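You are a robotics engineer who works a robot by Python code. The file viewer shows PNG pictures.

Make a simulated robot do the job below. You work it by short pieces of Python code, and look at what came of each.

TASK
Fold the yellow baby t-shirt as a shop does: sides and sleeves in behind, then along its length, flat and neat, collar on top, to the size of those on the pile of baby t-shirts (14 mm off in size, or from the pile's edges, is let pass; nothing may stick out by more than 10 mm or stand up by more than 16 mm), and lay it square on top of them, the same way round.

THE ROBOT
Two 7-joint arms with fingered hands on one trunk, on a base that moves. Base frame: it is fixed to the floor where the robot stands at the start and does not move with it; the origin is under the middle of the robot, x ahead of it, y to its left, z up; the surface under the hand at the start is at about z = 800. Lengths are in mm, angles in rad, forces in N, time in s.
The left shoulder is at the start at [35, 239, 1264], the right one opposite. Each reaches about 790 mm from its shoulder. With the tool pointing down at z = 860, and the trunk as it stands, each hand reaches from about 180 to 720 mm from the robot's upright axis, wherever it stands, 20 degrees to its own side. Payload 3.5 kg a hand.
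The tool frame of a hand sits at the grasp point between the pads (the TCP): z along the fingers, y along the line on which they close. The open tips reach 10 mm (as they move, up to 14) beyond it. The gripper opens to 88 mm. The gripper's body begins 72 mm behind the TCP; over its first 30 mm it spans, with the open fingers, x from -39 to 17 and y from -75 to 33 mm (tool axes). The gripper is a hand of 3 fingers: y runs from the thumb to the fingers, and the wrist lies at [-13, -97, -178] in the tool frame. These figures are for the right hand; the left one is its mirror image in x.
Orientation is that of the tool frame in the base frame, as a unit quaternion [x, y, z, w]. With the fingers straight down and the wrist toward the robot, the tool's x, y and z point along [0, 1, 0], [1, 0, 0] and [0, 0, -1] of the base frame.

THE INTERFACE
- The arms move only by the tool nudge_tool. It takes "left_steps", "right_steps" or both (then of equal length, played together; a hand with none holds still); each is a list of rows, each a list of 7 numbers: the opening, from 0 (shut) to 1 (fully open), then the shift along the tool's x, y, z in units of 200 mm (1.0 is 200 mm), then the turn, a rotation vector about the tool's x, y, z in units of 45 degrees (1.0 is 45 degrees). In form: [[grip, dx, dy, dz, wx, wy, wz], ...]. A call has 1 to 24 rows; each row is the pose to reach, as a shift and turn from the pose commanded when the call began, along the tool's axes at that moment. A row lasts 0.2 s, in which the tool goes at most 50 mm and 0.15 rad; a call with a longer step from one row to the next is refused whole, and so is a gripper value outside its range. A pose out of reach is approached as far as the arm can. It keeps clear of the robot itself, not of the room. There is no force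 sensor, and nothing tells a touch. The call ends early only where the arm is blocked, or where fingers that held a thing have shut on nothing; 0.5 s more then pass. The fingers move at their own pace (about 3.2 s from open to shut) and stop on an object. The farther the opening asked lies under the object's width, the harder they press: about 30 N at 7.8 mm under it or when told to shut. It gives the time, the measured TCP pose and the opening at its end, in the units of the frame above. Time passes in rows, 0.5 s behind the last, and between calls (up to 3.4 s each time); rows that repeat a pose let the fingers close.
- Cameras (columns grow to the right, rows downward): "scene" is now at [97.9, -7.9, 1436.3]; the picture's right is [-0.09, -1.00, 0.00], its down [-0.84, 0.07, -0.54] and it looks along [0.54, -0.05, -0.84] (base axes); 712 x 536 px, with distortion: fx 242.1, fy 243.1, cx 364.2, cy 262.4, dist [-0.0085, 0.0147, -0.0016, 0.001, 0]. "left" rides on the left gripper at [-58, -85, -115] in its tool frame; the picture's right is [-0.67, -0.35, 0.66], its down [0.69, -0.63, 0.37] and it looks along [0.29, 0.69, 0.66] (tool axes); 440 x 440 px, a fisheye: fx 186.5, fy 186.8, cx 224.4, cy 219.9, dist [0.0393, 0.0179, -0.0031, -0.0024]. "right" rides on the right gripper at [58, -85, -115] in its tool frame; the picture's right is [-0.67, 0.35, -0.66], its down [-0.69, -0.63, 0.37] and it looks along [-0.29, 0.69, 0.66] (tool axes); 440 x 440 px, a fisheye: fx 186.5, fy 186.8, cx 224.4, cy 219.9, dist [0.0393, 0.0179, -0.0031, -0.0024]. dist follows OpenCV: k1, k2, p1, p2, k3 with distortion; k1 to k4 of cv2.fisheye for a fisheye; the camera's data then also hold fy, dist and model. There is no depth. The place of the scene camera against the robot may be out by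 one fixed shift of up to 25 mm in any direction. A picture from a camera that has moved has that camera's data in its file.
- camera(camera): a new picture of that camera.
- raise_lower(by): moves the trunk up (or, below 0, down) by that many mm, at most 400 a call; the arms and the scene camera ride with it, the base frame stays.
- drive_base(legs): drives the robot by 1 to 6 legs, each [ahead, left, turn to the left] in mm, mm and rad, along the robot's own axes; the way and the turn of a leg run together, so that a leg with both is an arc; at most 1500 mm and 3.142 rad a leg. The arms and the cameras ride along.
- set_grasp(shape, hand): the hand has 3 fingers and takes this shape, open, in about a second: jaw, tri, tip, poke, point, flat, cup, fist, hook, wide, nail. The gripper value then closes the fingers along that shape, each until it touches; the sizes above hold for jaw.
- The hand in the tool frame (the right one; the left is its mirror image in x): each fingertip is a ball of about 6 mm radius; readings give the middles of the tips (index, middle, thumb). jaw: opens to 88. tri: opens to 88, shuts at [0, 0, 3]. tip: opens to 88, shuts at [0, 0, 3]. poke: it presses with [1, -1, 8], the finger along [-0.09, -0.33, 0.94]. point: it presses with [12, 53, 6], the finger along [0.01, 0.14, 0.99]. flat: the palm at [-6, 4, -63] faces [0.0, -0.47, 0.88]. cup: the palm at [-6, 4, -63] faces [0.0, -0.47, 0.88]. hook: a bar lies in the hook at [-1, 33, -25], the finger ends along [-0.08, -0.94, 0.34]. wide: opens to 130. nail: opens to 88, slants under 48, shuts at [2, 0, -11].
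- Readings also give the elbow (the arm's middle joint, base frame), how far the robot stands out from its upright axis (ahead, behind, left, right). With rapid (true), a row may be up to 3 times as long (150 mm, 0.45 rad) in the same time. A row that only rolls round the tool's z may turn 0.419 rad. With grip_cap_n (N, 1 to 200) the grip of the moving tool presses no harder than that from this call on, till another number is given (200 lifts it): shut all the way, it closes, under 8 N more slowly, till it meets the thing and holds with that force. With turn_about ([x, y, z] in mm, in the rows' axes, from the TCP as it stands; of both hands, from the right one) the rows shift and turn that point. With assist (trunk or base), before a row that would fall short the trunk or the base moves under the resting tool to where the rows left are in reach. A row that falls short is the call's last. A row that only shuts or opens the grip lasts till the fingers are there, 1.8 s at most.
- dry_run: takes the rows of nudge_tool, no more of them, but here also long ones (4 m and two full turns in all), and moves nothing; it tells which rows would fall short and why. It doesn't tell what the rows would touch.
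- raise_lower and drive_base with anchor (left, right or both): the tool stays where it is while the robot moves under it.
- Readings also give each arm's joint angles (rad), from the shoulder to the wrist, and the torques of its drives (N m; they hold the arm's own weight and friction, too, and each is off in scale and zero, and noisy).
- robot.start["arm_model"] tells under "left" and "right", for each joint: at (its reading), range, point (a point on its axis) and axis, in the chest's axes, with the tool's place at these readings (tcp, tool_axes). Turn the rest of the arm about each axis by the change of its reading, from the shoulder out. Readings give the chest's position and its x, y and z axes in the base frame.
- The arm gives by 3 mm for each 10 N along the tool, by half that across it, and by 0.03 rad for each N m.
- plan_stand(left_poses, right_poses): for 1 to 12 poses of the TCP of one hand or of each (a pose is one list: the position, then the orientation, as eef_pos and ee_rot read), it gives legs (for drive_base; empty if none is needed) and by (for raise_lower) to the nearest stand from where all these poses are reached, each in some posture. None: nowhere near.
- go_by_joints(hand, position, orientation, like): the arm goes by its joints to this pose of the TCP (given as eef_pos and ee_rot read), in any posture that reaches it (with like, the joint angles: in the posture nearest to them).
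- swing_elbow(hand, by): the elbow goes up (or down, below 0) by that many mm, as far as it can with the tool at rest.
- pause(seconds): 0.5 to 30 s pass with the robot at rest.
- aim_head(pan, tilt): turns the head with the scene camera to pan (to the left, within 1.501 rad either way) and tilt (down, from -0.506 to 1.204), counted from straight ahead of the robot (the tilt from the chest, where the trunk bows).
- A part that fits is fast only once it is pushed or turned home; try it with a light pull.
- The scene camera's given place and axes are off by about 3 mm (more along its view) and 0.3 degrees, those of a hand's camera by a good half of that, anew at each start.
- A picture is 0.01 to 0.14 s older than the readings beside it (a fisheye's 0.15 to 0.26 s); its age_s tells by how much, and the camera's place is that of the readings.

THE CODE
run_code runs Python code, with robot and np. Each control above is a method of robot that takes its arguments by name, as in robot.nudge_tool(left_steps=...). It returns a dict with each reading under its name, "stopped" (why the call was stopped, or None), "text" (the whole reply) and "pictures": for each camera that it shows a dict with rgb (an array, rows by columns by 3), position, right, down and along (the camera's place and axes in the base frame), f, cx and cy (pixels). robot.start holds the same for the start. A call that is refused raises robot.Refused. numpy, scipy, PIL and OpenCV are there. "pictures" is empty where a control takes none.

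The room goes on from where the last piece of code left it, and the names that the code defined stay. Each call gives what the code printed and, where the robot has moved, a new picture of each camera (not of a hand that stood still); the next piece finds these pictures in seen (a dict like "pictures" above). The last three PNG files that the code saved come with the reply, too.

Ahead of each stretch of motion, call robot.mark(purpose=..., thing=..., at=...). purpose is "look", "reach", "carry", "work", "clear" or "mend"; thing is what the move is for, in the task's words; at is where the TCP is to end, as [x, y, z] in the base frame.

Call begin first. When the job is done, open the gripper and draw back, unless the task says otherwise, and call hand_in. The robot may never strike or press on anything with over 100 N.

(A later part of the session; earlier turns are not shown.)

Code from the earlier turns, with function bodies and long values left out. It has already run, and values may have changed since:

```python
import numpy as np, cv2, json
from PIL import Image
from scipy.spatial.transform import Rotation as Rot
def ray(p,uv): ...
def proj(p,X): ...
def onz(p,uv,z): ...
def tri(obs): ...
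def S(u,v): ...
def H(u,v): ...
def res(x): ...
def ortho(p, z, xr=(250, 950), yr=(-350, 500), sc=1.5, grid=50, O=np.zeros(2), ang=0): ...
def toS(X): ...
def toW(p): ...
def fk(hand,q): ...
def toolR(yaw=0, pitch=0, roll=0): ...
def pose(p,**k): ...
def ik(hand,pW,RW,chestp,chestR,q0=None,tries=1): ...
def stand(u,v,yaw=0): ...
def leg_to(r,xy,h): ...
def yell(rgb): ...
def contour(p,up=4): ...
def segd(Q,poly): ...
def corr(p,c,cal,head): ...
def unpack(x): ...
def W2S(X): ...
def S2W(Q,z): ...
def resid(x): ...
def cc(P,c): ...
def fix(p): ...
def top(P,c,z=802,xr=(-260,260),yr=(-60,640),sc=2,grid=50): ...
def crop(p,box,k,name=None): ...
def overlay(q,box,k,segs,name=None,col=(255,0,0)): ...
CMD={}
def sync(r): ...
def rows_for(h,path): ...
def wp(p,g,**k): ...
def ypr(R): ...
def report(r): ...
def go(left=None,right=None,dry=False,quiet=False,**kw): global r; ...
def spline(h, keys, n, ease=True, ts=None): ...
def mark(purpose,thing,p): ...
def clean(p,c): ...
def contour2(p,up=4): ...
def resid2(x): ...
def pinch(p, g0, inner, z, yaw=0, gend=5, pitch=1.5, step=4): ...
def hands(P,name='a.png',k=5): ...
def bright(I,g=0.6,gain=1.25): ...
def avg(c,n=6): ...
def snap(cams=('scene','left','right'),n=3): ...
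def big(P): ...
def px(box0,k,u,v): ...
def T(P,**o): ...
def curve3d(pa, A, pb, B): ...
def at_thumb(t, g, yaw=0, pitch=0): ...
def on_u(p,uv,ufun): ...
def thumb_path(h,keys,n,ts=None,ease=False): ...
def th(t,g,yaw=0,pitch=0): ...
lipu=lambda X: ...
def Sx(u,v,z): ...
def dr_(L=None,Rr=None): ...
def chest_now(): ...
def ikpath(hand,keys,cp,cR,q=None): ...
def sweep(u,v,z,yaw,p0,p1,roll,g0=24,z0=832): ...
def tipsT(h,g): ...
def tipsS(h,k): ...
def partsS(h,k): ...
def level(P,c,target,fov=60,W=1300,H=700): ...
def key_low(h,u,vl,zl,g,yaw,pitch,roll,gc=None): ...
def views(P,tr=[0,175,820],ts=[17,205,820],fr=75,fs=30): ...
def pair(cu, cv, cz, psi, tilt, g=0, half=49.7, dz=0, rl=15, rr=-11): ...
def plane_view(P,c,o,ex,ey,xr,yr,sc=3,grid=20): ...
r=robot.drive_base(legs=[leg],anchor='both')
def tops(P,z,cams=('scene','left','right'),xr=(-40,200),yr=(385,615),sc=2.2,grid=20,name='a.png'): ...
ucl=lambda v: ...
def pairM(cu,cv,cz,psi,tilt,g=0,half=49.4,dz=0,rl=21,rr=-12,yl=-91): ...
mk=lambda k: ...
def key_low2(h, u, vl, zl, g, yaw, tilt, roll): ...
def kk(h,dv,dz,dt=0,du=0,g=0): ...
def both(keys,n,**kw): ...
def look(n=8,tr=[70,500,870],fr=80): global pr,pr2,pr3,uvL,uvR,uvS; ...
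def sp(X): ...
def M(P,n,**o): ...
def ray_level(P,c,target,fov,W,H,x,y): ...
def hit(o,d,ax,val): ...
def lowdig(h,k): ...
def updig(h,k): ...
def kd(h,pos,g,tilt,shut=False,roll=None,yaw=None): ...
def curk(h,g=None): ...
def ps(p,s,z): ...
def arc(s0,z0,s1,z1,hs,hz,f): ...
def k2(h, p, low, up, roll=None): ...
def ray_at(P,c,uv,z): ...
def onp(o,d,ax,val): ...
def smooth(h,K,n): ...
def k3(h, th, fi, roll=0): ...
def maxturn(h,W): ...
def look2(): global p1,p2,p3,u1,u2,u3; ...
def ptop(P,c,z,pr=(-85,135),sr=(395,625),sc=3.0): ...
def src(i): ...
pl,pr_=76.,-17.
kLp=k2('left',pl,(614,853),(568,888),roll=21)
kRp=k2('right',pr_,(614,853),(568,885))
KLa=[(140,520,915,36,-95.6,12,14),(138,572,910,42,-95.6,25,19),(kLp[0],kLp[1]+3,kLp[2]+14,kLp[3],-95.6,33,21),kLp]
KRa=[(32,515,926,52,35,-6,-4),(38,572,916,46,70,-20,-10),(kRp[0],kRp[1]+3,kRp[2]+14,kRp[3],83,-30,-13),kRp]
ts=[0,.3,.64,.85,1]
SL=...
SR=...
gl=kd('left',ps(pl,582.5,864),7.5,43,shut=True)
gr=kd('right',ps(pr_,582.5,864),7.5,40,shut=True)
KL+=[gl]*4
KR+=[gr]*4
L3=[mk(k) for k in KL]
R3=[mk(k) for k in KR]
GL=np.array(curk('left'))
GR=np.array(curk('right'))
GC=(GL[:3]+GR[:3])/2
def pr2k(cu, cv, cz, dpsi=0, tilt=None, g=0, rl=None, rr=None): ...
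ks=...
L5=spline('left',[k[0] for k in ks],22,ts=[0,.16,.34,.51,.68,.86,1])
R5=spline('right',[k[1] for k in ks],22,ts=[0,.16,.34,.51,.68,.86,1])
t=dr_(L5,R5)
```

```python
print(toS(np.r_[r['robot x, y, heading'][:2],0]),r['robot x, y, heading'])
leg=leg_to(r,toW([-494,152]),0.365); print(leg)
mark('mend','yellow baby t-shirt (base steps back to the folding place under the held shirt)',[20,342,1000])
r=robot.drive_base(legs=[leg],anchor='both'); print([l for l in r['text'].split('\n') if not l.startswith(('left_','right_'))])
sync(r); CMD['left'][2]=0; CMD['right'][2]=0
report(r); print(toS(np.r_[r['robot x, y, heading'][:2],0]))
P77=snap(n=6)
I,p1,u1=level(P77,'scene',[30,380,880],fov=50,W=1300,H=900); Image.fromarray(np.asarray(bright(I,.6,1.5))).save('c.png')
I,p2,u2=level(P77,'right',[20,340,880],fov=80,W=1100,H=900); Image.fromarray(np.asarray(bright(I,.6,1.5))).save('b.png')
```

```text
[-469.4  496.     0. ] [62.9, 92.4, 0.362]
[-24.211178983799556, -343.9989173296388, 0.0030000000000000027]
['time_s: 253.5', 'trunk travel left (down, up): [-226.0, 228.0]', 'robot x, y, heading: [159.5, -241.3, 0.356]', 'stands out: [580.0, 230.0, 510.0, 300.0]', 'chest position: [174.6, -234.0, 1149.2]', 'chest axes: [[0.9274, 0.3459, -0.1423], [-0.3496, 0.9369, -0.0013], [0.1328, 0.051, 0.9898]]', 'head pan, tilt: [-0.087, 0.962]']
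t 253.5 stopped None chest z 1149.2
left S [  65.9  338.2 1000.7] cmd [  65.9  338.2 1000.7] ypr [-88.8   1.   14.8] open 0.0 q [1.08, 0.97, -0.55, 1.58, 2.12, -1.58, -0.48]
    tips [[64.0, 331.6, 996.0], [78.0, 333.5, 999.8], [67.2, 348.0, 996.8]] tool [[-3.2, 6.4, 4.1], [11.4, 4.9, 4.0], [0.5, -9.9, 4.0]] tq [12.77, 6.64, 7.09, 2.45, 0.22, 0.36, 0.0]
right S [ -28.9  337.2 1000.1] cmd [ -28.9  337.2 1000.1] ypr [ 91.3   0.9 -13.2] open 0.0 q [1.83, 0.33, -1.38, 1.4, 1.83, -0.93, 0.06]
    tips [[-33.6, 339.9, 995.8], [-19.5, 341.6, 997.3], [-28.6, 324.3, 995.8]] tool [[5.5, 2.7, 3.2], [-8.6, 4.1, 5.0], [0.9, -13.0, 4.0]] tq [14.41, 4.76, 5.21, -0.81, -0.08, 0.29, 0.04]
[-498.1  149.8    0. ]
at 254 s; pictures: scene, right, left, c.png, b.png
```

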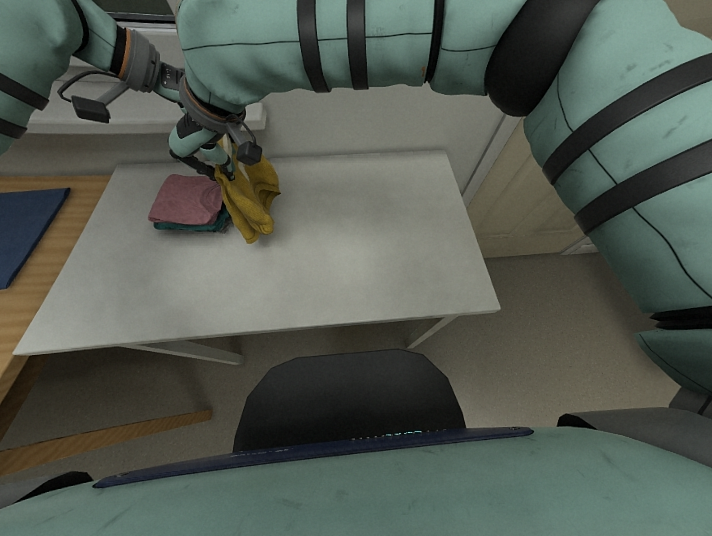

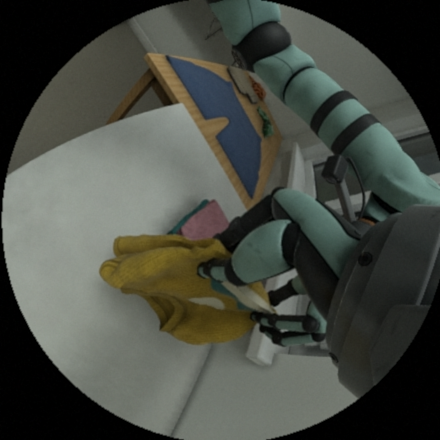

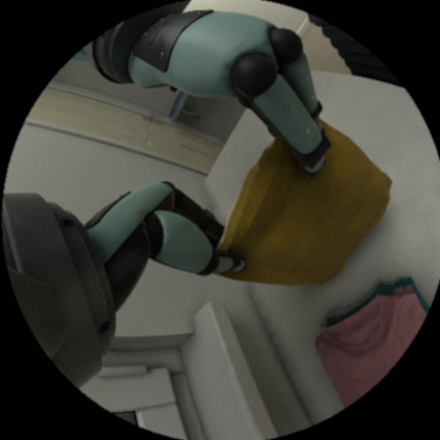

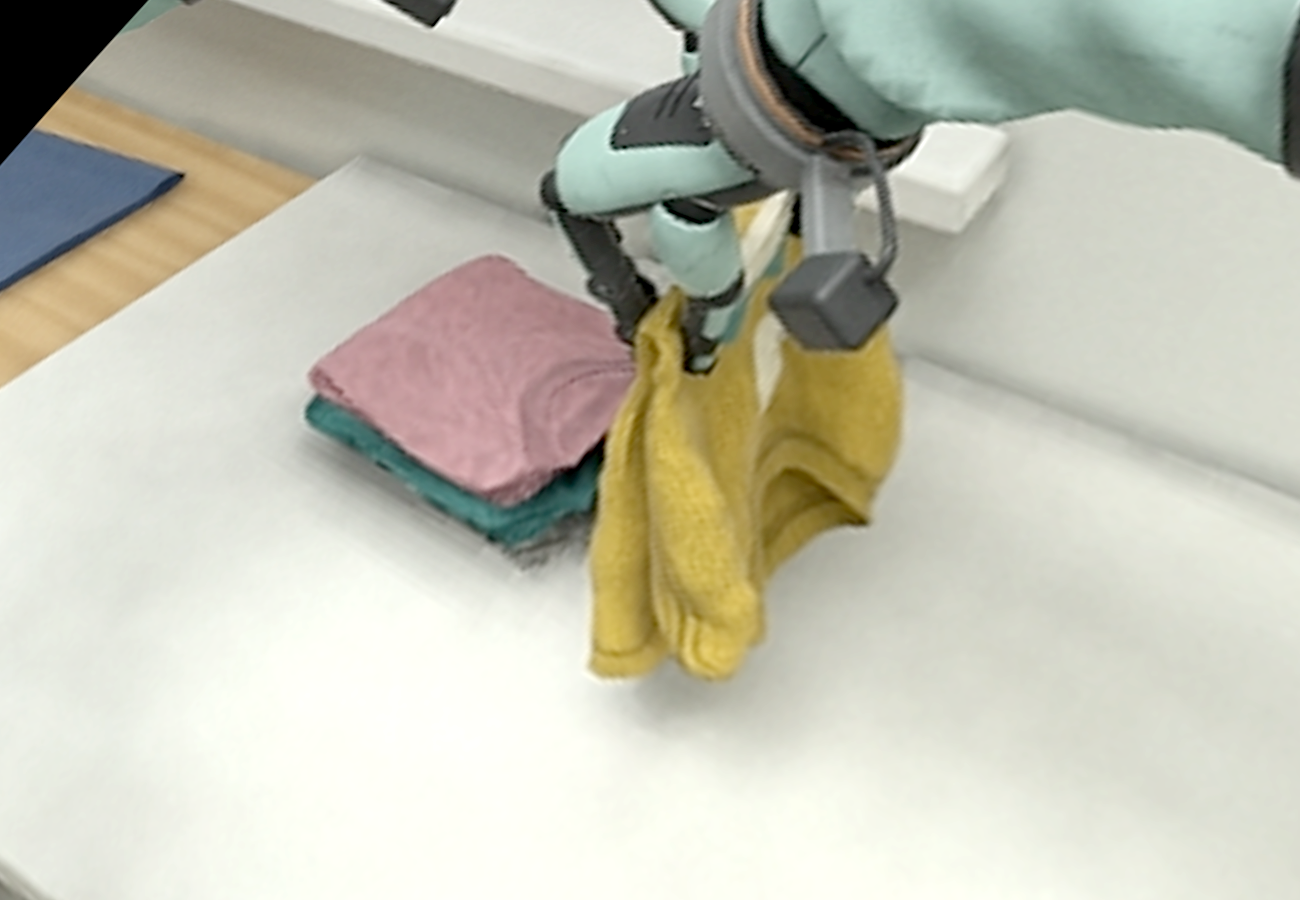

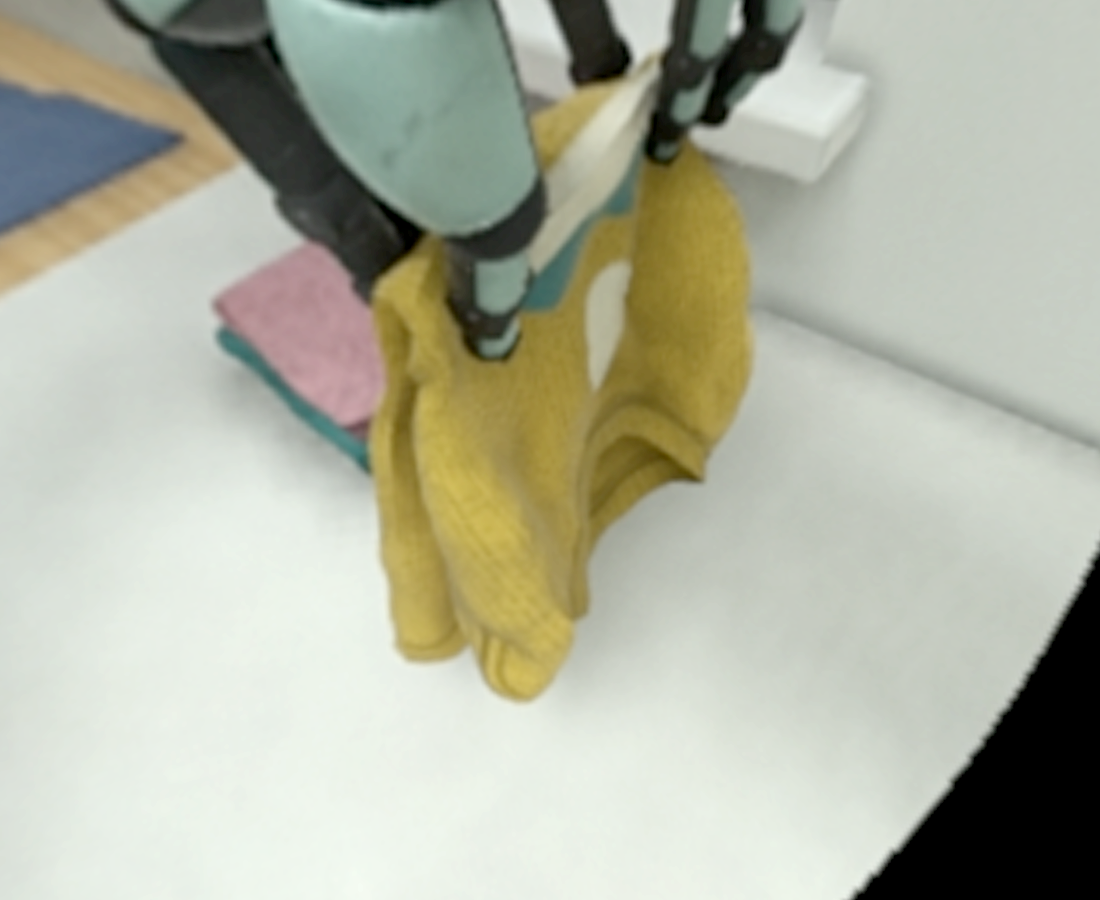

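```python
GL=np.array(curk('left')); GR=np.array(curk('right')); GC=(GL[:3]+GR[:3])/2; print(GL,GR)
ks=[pr2k(18,333,982,0,-26),pr2k(17,305,954,0,-42),pr2k(16,254,930,0,-44),pr2k(15,208,892,0,-43),pr2k(15,178,852,0,-42),pr2k(15,166,826,0,-41)]
ts=[0,.2,.38,.55,.72,.88,1]
L5=spline('left',[k[0] for k in ks],24,ts=ts,ease=False); R5=spline('right',[k[1] for k in ks],24,ts=ts,ease=False)
print(partsS('right',ks[-1][1]),partsS('left',ks[-1][0]),tipsS('right',ks[-1][1]).round(),tipsS('left',ks[-1][0]).round())
t=dr_(L5,R5); print(t,maxturn('right',R5))
if t.startswith('every row') and maxturn('right',R5)<.149:
    mark('mend','yellow baby t-shirt (lay it front down on the table)',[15,166,826])
    go(L5,R5,grip_cap_n=12)
    P78=snap(n=6)
    I,p1,u1=level(P78,'scene',[15,240,820],fov=40,W=1300,H=900); Image.fromarray(np.asarray(bright(I,.6,1.5))).save('c.png')
    I,p2,u2=level(P78,'right',[10,220,820],fov=90,W=1100,H=700); Image.fromarray(np.asarray(bright(I,.6,1.5))).save('b.png')
    I,p3,u3=level(P78,'left',[15,250,820],fov=90,W=1100,H=900); Image.fromarray(np.asarray(bright(I,.6,1.5))).save('d.png')
```

```text
[  65.9  338.2 1000.7    0.   -88.8    1.    14.8] [ -28.9  337.2 1000.1    0.    91.3    0.9  -13.2]
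{'cam': array([-112.,   34.,  842.]), 'c1': array([-63.,  65., 825.]), 'c2': array([ -8.,  57., 834.]), 'c3': array([-65., 145., 897.]), 'wrist': array([-56., -25., 892.])} {'cam': array([-23., 168., 955.]), 'c1': array([ 27., 181., 925.]), 'c2': array([ 82., 173., 935.]), 'c3': array([ 29.,  99., 855.]), 'wrist': array([  30.,  127., 1023.])} [[-36. 173. 826.]
 [-23. 171. 829.]
 [-32. 162. 819.]] [[ 59. 165. 819.]
 [ 72. 163. 822.]
 [ 63. 173. 829.]]
every row is in reach 0.10771049576917185
["left joints allow a turn about the tool's z of: [0.524, -1.571]", "right joints allow a turn about the tool's z of: [2.618, -1.571]"]
t 260.2 stopped None chest z 1149.8
left S [ 62.3 164.9 826.1] cmd [ 62.4 166.5 826.3] ypr [-88.9 -40.1  14.8] open 0.0 q [1.37, 0.26, -1.17, 1.06, 1.54, -1.7, -0.12]
    tips [[60.4, 164.4, 818.7], [73.1, 162.8, 823.1], [63.7, 174.9, 829.6]] tool [[-3.3, 5.1, 4.7], [10.2, 3.7, 3.5], [0.5, -9.9, 4.0]] tq [13.82, 3.76, 6.05, 2.63, -0.06, 0.03, -0.03]
right S [-33.3 164.1 825.2] cmd [-32.4 165.5 825.7] ypr [ 91.3  42.1 -13.1] open 0.0 q [0.63, 0.56, -0.75, 1.56, 2.23, -0.74, -1.36]
    tips [[-38.0, 168.9, 823.8], [-23.9, 169.3, 825.8], [-32.5, 157.6, 813.9]] tool [[5.5, 2.7, 3.2], [-8.6, 4.1, 5.0], [0.3, -12.4, 4.1]] tq [10.53, 2.99, 2.89, 3.54, 0.22, 0.15, 0.05]
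at 260 s; pictures: scene, right, left, c.png, b.png, d.png
```

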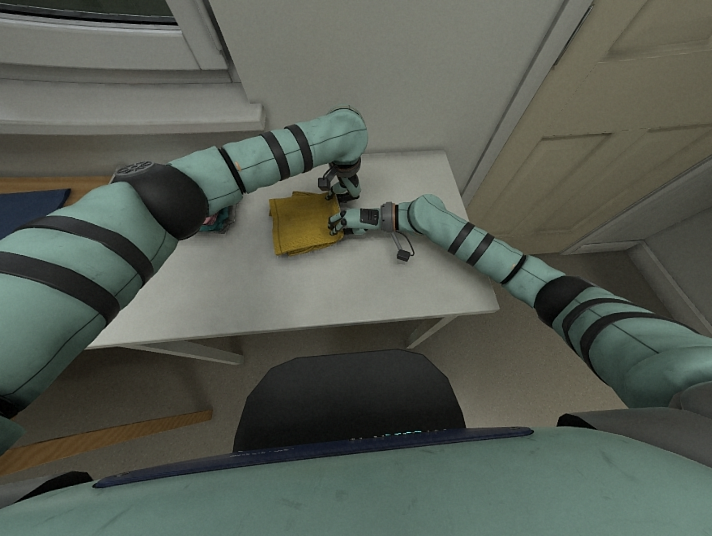

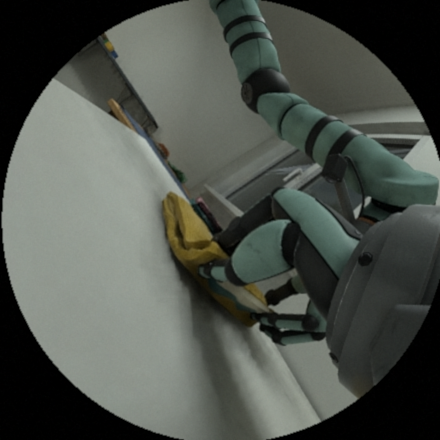

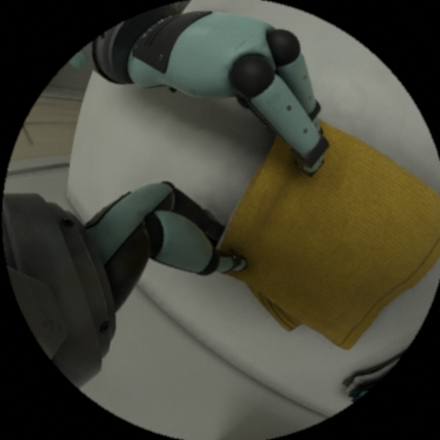

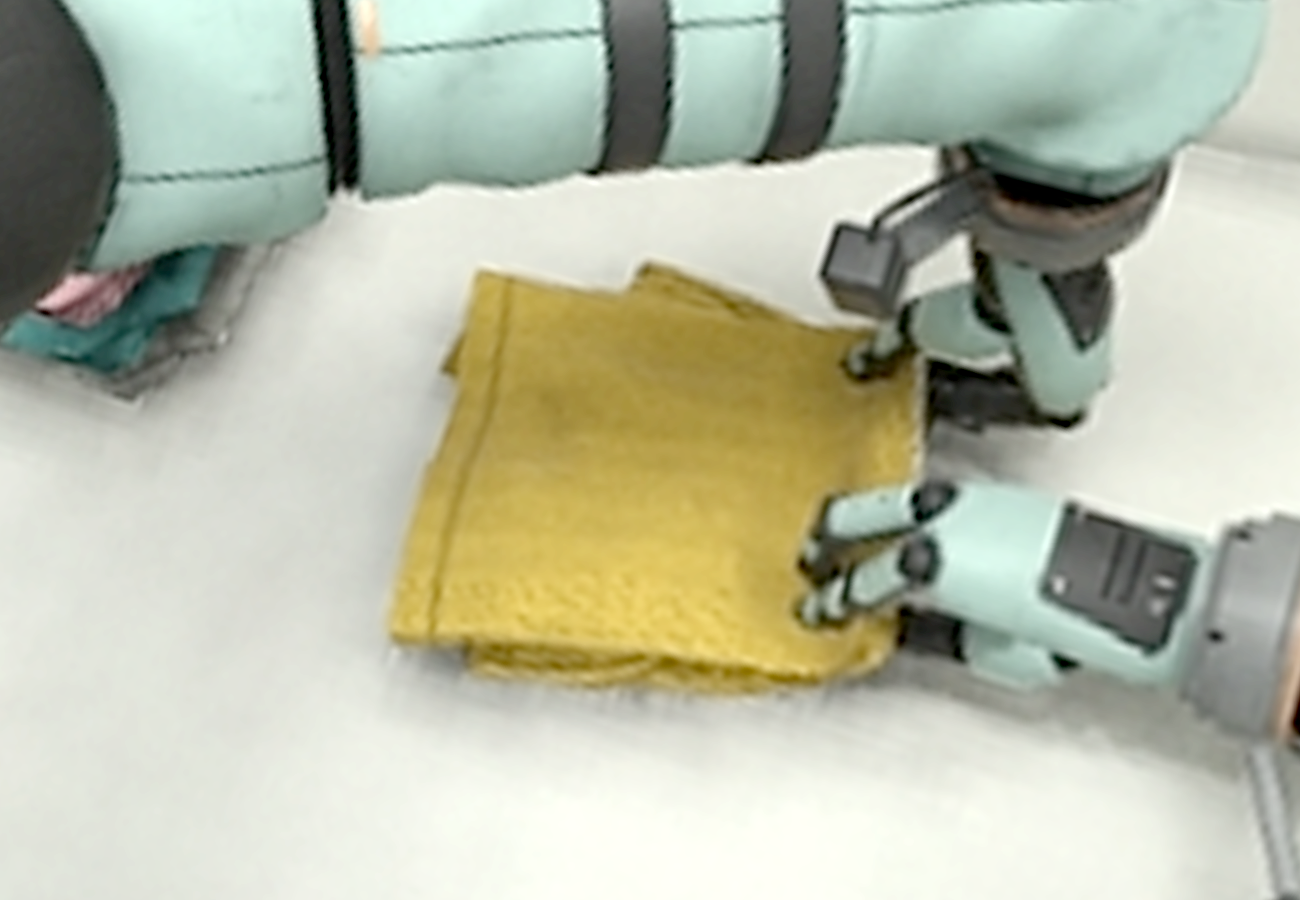

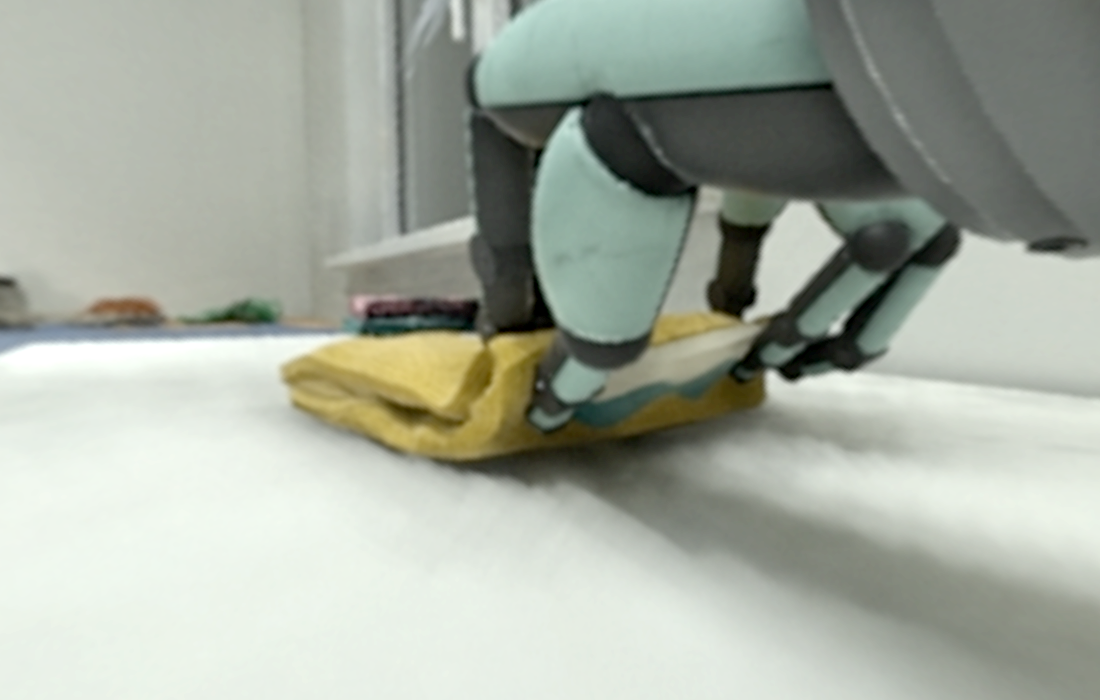

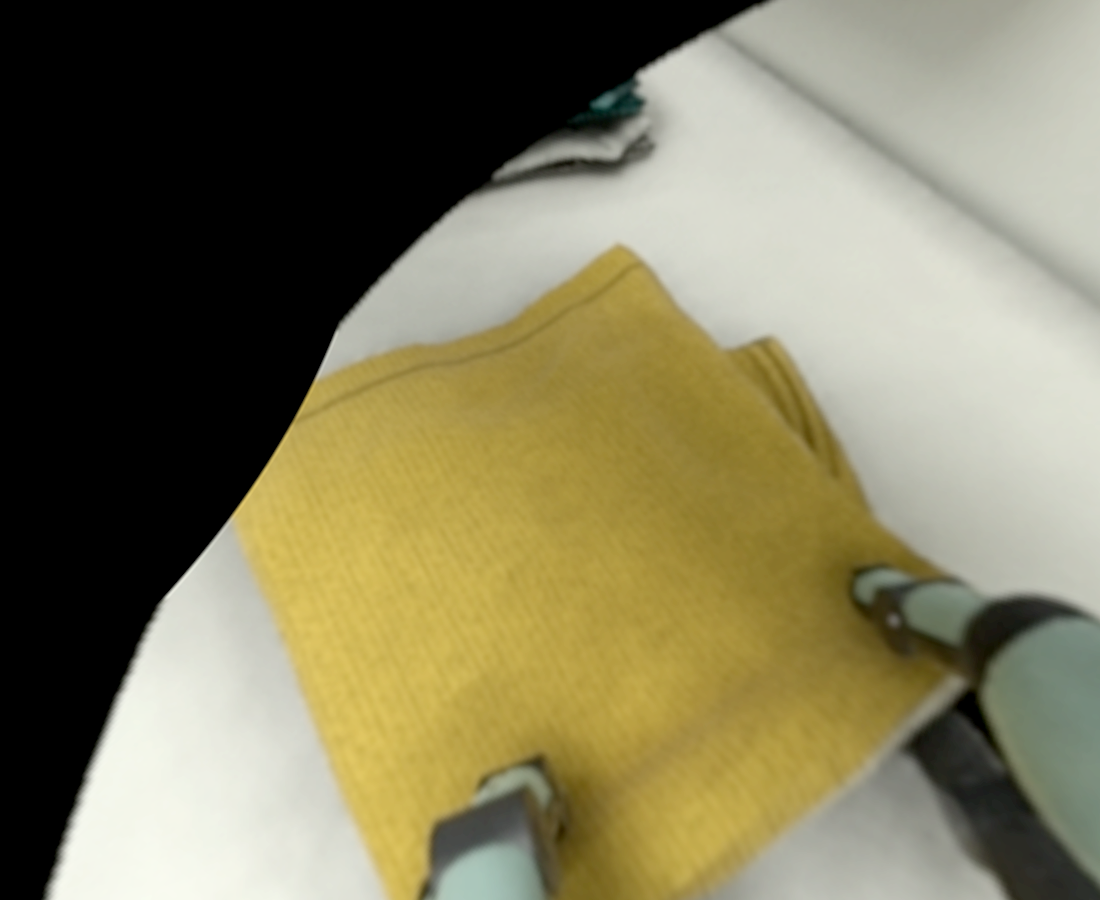

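```python
def kdg(h,which,pos,g,yaw,pitch,roll,shut=False):
    k=[0,0,0,g,yaw,pitch,roll]; t=tipsS(h,k); d=t[2] if which=='thumb' else t[:2].mean(0)
    k[:3]=np.array(pos,float)-d
    if shut: k[3]=0
    return tuple(k)
seq=[(14,0,-1,0),(19,-2,-3,0),(24,-6,-4.5,1),(29,-12,-5.5,2),(34,-18,-6,3),(39,-25,-6,4),(43,-32,-5,6),(44,-38,0,8)]
KL=[kdg('left','fing',(65.5,163.5+dv,819.5+dz),g,-88.8,-40+dt,15) for g,dv,dz,dt in seq]
KR=[kdg('right','thumb',(-32,160+dv,817+dz),g,91.3,42-dt,-13) for g,dv,dz,dt in seq]
for a,b in zip(KL,KR): print(np.round(a,1),np.round(b,1),partsS('right',b)['cam'])
L5=[mk(k) for k in KL]; R5=[mk(k) for k in KR]
t=dr_(L5,R5); print(t)
if t.startswith('every row'):
    mark('clear','yellow baby t-shirt (fold)',KR[-1][:3])
    go(L5,R5,grip_cap_n=12,quiet=True)
    L6=spline('left',[(64,140,858,42,-89,-26,15),(66,190,900,38,-90,-10,15),(68,262,905,36,-91,8,15)],12,ease=False)
    R6=spline('right',[(-35,140,856,42,91,28,-14),(-38,190,898,38,90,10,-16),(-42,266,903,36,89,-10,-18)],12,ease=False)
    t=dr_(L6,R6); print(t,maxturn('right',R6))
    if t.startswith('every row'):
        mark('reach','hem of the yellow baby t-shirt',[-42,266,903])
        go(L6,R6)
    P79=snap(n=6)
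    I,p1,u1=level(P79,'scene',[15,240,820],fov=40,W=1300,H=900); Image.fromarray(np.asarray(bright(I,.6,1.5))).save('c.png')
    I,p2,u2=level(P79,'right',[10,260,820],fov=90,W=1100,H=800); Image.fromarray(np.asarray(bright(I,.6,1.5))).save('b.png')
    I,p3,u3=level(P79,'left',[15,280,820],fov=80,W=1100,H=900); Image.fromarray(np.asarray(bright(I,.6,1.5))).save('d.png')
```

```text
[ 62.4 171.1 829.1  14.  -88.8 -40.   15. ] [-32.8 168.8 827.2  14.   91.3  42.  -13. ] [-112.   38.  844.]
[ 62.4 171.1 828.7  19.  -88.8 -40.   15. ] [-32.8 168.6 826.9  19.   91.3  42.  -13. ] [-112.   37.  844.]
[ 62.3 169.2 828.6  24.  -88.8 -39.   15. ] [-32.9 166.7 826.8  24.   91.3  41.  -13. ] [-112.   36.  846.]
[ 62.3 165.4 828.9  29.  -88.8 -38.   15. ] [-32.9 162.9 827.2  29.   91.3  40.  -13. ] [-112.   32.  848.]
[ 62.2 161.7 829.7  34.  -88.8 -37.   15. ] [-33.  159.1 828.   34.   91.3  39.  -13. ] [-112.   29.  851.]
[ 62.2 157.  830.9  39.  -88.8 -36.   15. ] [-33.  154.4 829.2  39.   91.3  38.  -13. ] [-112.   25.  855.]
[ 62.1 152.2 832.3  43.  -88.8 -34.   15. ] [-33.1 149.6 830.7  43.   91.3  36.  -13. ] [-113.   21.  861.]
[ 62.1 147.3 836.9  44.  -88.8 -32.   15. ] [-33.1 144.7 835.2  44.   91.3  34.  -13. ] [-113.   17.  870.]
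every row is in reach
["left joints allow a turn about the tool's z of: [0.524, -1.571]", "right joints allow a turn about the tool's z of: [0.349, -1.571]"]
every row is in reach 0.06693462058859997
["left joints allow a turn about the tool's z of: [2.967, -1.396]", "right joints allow a turn about the tool's z of: [1.92, -1.396]"]
t 266.3 stopped None chest z 1149.5
left S [ 68.4 261.3 904.8] cmd [ 68. 262. 905.] ypr [-91.    7.9  15.1] open 36.6 q [0.96, 0.76, -0.62, 1.51, 1.92, -1.32, -0.67]
    tips [[64.1, 236.9, 904.4], [78.2, 237.7, 907.4], [68.9, 285.5, 898.9]] tool [[-4.7, 24.2, 2.6], [9.7, 23.5, 3.3], [-0.6, -24.8, 2.4]] tq [12.98, 5.6, 6.85, 3.21, 0.38, 0.39, -0.01]
right S [-42.3 265.2 902.5] cmd [-42. 266. 903.] ypr [ 89.1  -9.9 -18. ] open 37.0 q [1.56, 0.39, -1.36, 1.63, 1.47, -1.18, 0.28]
    tips [[-46.6, 287.7, 894.4], [-32.1, 289.1, 898.6], [-42.4, 239.9, 904.9]] tool [[5.7, 23.5, 2.5], [-9.4, 24.3, 2.7], [0.4, -25.4, 2.0]] tq [13.8, 3.34, 5.15, 0.54, -0.13, 0.11, -0.02]
at 266 s; pictures: scene, right, left, c.png, b.png, d.png
```

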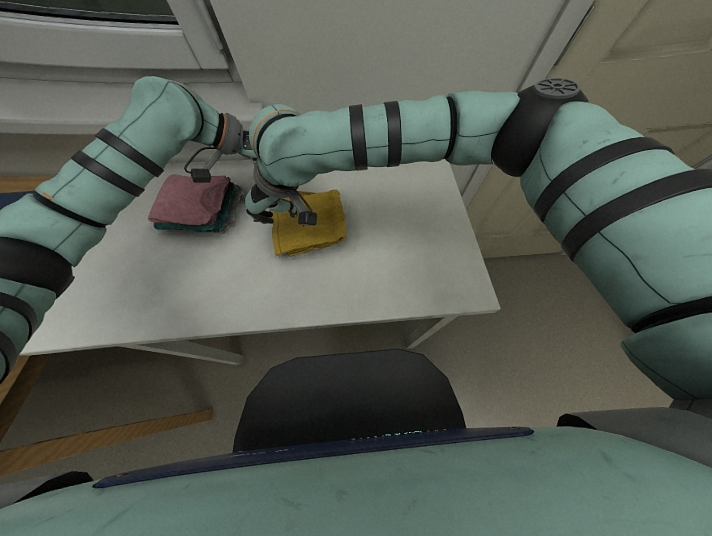

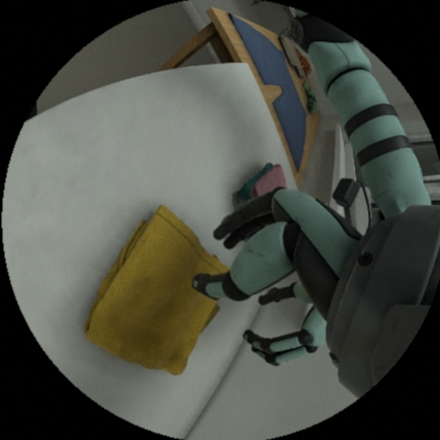

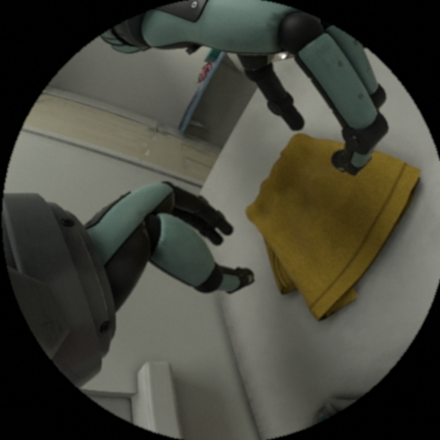

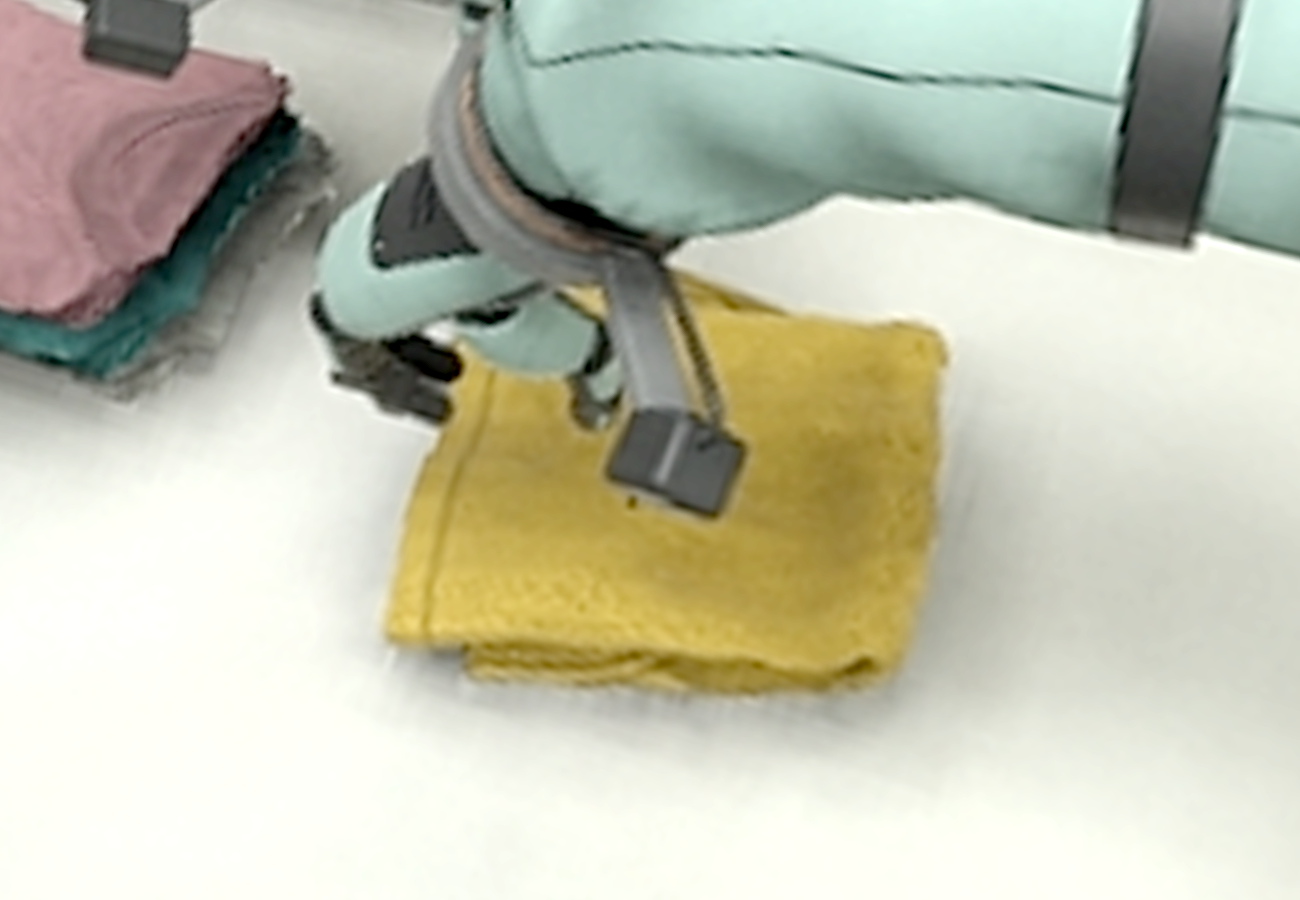

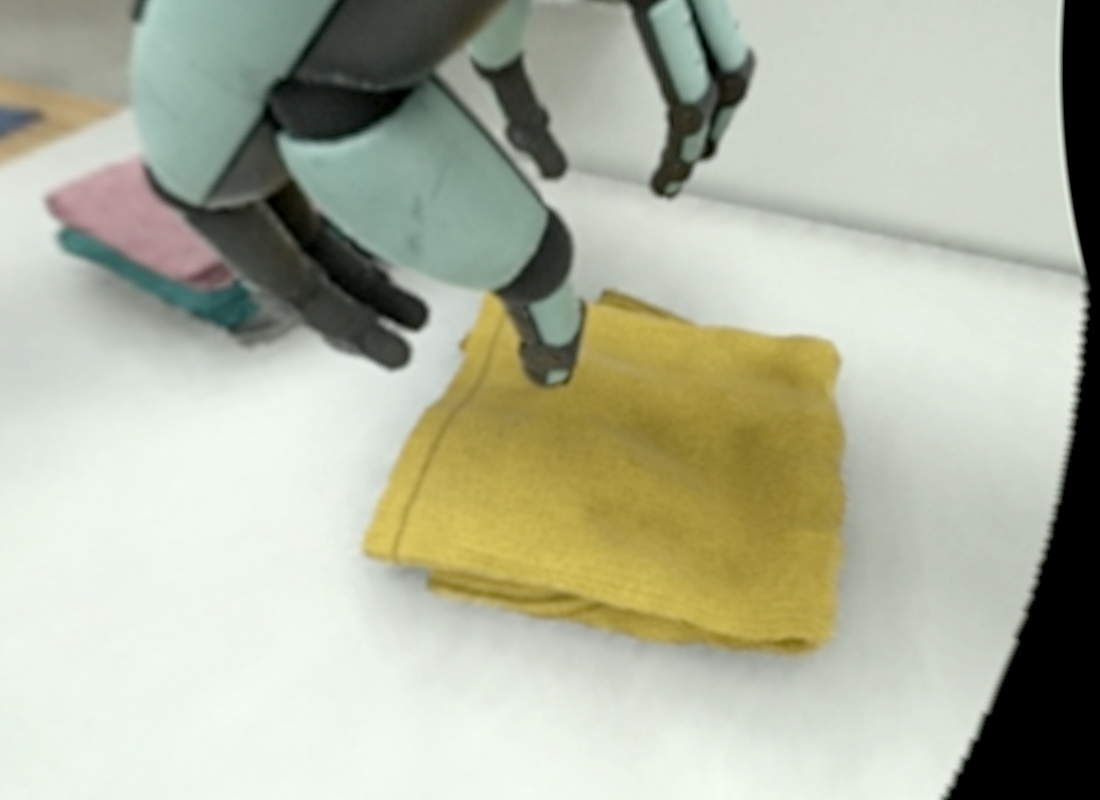

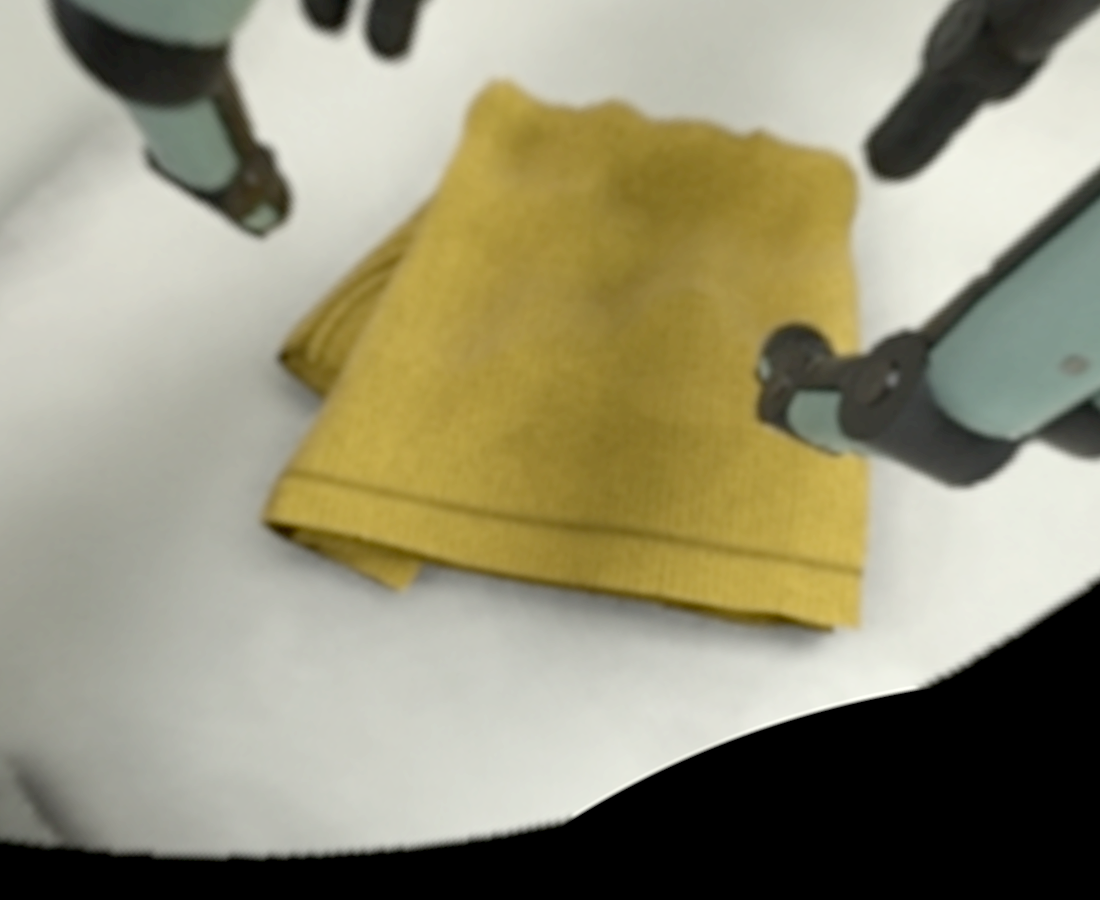

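```python
P=P79
def MS(P,n,**o):
    Y=T(P,**o); print(n,Y[0].round(1),'err',round(float(np.abs(Y[1]).max()),1)); return Y[0]
MS(P,'hem near',left=u3[627,858],right=u2[551,364],scene=u1[640,386])
MS(P,'hem far',left=u3[520,264],right=u2[294,488])
MS(P,'under corner',left=u3[590,402],right=u2[349,461])
MS(P,'far shoulder',left=u3[358,280],right=u2[292,604])
MS(P,'near shoulder',right=u2[588,428],scene=u1[678,470])
MS(P,'fold near',right=u2[645,832],scene=u1[670,900],left=u3[165,852])
MS(P,'fold far',right=u2[342,835],scene=u1[330,940],left=u3[82,497])
I,p3,u3b=level(P79,'left',[15,305,815],fov=50,W=1300,H=700); Image.fromarray(np.asarray(bright(I,.5,1.7))).save('d.png')
tops(P79,820,cams=('left','right'),xr=(-100,130),yr=(120,360),sc=2.8,name='a.png')
```

```text
hem near [-78.5 300.  811.6] err 1.4
hem far [ 82.9 325.7 809.5] err 4.6
under corner [ 44.6 326.9 795.8] err 0.9
far shoulder [115.6 268.5 802. ] err 1.4
near shoulder [-82.2 270.8 809.1] err 0.6
fold near [-52.4 138.7 826.3] err 2.2
fold far [ 78.9 151.8 837.9] err 1.9
at 266 s; pictures: d.png, a.png
```

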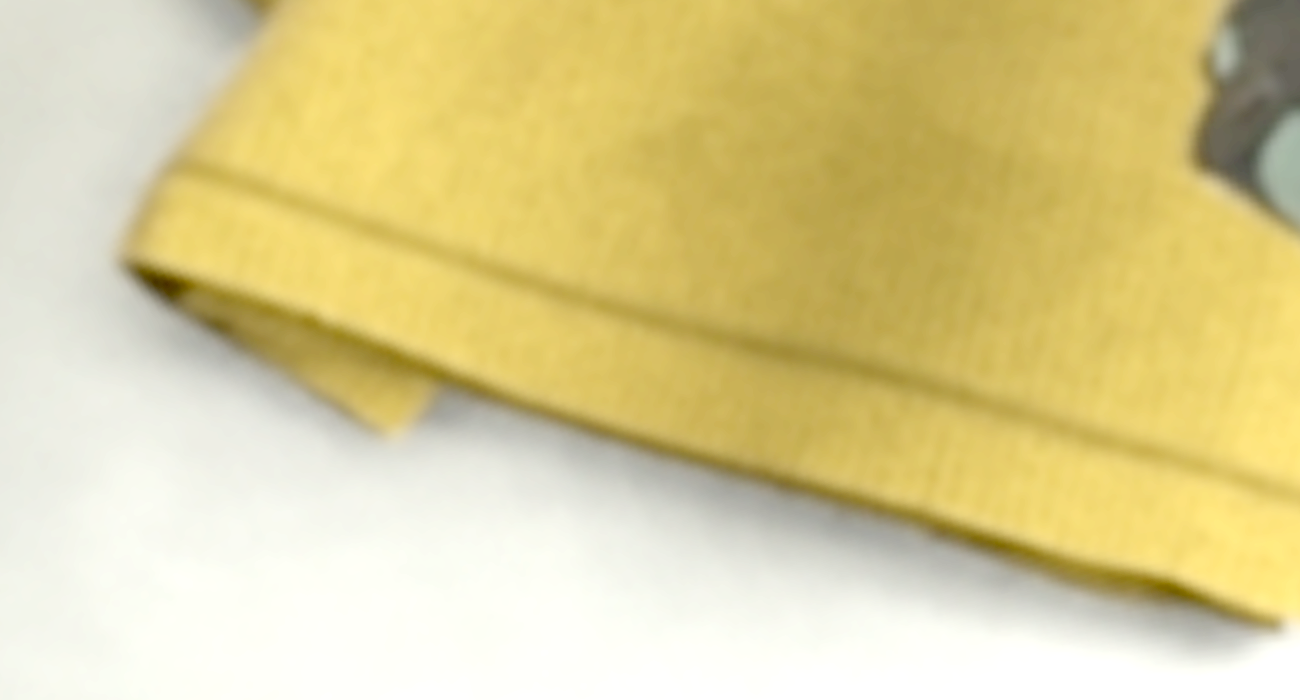

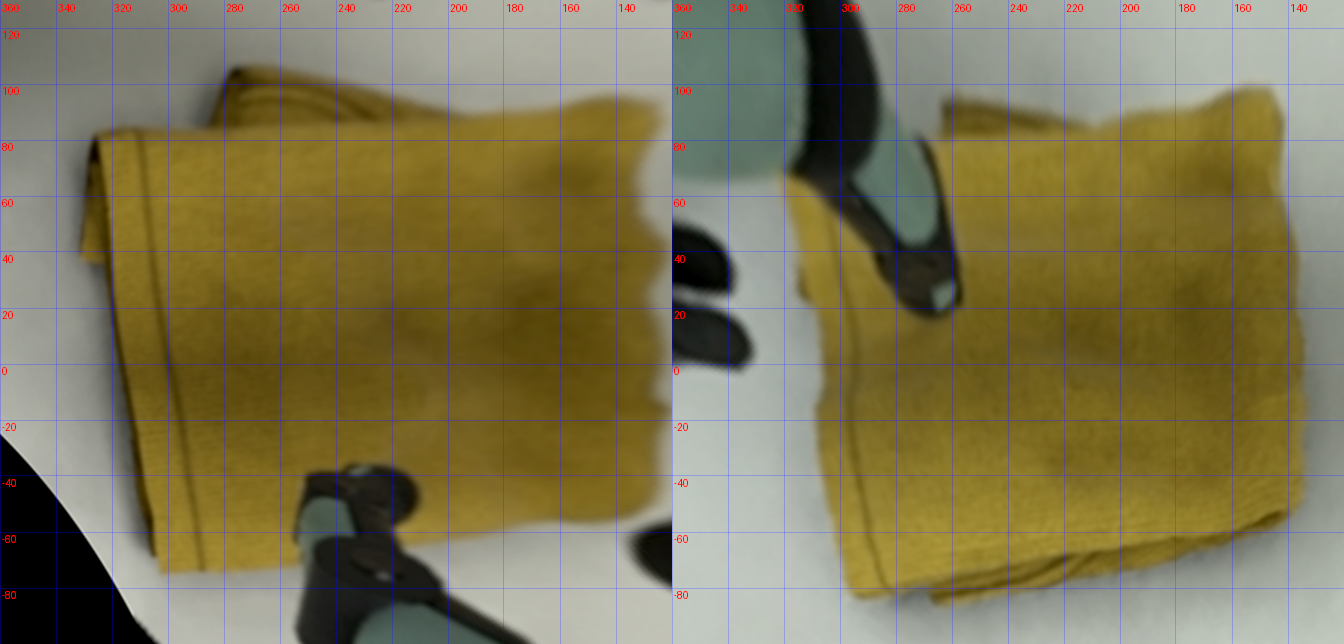

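```python
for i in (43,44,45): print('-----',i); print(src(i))
YW=97
seq=[(337,830,30,24),(335,815,30,29),(330,807.5,29,33),(323,806.8,28,36),(315,806.6,26,38),(308,806.8,22,39),(305,807.5,17,39),(304,809,12.5,39)]
KR=[kdg('right','fing',(14+(v-305)*-0.12,v,z),g,YW,-t,-7) for v,z,g,t in seq]
KR+=[kdg('right','fing',(14,304,811),3,YW,-39,-7,shut=True)]*4
KRa=[(-20,305,880,34,93,-16,-12),(0,320,852,31,96,-21,-9)]
R6=spline('right',KRa+[KR[0]],6,ease=False)+[mk(k) for k in KR[1:]]
KLa=[(85,275,925,34,-80,8,12),(100,300,960,30,-70,8,10)]
for k in KR: print(np.round(k,1),tipsS('right',k).round(1).tolist())
print(partsS('right',KR[4]))
print(dr_(None,R6))
```

```text
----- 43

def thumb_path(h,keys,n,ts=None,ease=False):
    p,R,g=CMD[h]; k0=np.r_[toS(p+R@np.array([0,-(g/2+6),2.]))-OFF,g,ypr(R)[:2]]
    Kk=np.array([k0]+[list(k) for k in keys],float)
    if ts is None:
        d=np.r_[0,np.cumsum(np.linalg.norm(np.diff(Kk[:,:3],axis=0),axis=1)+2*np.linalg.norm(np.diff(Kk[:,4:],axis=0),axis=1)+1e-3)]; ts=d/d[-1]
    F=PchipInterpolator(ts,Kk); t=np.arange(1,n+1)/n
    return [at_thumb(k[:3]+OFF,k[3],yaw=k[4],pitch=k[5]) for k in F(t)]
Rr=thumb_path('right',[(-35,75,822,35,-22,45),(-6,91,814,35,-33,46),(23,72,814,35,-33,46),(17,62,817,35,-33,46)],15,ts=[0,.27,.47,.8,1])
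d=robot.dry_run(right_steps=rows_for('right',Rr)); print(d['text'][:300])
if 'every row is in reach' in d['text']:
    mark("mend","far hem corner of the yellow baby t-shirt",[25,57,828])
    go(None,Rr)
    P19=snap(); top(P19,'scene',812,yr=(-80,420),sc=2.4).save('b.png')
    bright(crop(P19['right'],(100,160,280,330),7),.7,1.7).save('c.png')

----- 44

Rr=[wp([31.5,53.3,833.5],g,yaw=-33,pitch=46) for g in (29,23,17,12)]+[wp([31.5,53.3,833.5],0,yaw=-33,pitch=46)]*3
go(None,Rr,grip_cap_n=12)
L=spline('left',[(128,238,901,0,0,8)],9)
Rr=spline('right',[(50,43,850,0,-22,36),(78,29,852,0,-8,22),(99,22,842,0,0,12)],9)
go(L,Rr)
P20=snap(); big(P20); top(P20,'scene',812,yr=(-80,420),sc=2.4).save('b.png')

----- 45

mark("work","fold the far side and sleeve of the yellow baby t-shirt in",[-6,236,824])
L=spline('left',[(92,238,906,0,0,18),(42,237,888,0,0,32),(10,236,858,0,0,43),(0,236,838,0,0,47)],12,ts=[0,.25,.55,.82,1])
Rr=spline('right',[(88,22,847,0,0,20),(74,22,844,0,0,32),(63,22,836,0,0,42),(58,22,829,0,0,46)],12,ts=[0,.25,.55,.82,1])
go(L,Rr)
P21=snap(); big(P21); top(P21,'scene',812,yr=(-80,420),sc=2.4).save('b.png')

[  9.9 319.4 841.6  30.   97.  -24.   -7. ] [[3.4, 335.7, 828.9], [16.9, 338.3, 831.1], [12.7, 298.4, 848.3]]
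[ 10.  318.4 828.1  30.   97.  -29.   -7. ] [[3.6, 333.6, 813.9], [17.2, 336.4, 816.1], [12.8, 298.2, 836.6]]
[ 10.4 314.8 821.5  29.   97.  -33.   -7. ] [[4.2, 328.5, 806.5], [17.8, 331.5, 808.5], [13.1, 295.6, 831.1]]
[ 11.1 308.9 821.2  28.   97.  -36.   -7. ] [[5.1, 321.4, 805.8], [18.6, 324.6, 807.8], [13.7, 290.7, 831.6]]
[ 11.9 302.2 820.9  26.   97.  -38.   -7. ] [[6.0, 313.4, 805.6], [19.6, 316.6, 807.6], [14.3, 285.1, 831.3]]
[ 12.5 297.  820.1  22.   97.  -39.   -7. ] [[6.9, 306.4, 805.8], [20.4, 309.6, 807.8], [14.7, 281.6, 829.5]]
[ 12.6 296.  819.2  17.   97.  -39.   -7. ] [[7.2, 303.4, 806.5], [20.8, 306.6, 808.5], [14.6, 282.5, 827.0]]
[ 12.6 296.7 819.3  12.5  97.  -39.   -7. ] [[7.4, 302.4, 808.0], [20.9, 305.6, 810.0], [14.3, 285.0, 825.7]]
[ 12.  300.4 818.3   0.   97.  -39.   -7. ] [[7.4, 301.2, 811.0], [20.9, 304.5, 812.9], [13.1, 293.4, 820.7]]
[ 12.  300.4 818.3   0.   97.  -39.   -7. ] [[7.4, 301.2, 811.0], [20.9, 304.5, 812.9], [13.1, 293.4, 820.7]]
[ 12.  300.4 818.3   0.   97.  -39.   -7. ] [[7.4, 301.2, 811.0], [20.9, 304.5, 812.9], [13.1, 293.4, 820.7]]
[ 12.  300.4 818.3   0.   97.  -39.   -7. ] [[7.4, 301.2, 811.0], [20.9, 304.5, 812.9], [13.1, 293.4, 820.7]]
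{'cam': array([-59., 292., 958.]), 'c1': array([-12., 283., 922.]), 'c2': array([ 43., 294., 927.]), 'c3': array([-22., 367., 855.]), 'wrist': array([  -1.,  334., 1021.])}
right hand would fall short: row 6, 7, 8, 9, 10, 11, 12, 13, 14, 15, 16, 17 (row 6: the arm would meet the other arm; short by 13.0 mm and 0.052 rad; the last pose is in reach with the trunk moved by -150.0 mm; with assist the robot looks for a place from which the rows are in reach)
at 266 s; pictures: scene
```

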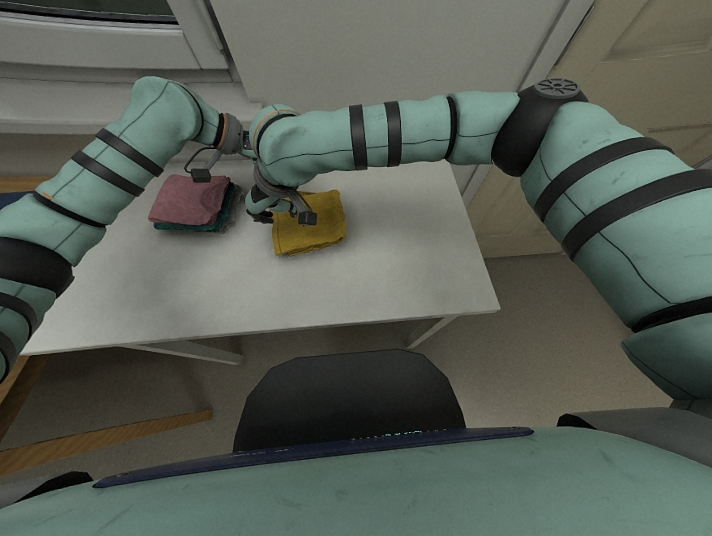

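```python
KLa=[(60,320,945,34,-75,8,12),(20,410,975,30,-45,8,6),(-10,450,975,28,-25,8,0)]
R6=spline('right',KRa+[KR[0]],10,ts=[0,.45,.78,1],ease=False)+[mk(k) for k in KR[1:3]]
L6=spline('left',KLa,12,ts=[0,.28,.68,1],ease=False)
R7=[mk(k) for k in KR[3:]]
t=dr_(L6+[L6[-1]]*len(R7),R6+R7); print(t,maxturn('left',L6))
if t.startswith('every row') and maxturn('left',L6)<.149:
    mark('reach','hem of the yellow baby t-shirt',KR[-1][:3])
    go(L6,R6)
    P80=snap(n=6)
    I,p1,u1=level(P80,'scene',[15,260,820],fov=40,W=1300,H=900); Image.fromarray(np.asarray(bright(I,.6,1.5))).save('c.png')
    I,p2,u2=level(P80,'right',[10,300,810],fov=60,W=1100,H=800); Image.fromarray(np.asarray(bright(I,.6,1.5))).save('b.png')
    I,p3,u3=level(P80,'left',[15,300,810],fov=50,W=1100,H=800); Image.fromarray(np.asarray(bright(I,.6,1.5))).save('d.png')
```

```text
right hand would fall short: row 11, 12, 13, 14, 15, 16, 17, 18, 19, 20, 21 (row 11: the arm would meet the robot's body; short by 15.0 mm and 0.105 rad; the last pose is in reach with the trunk moved by -150.0 mm; with assist the robot looks for a place from which the rows are in reach) 0.11375668775521412
at 266 s; pictures: scene
```

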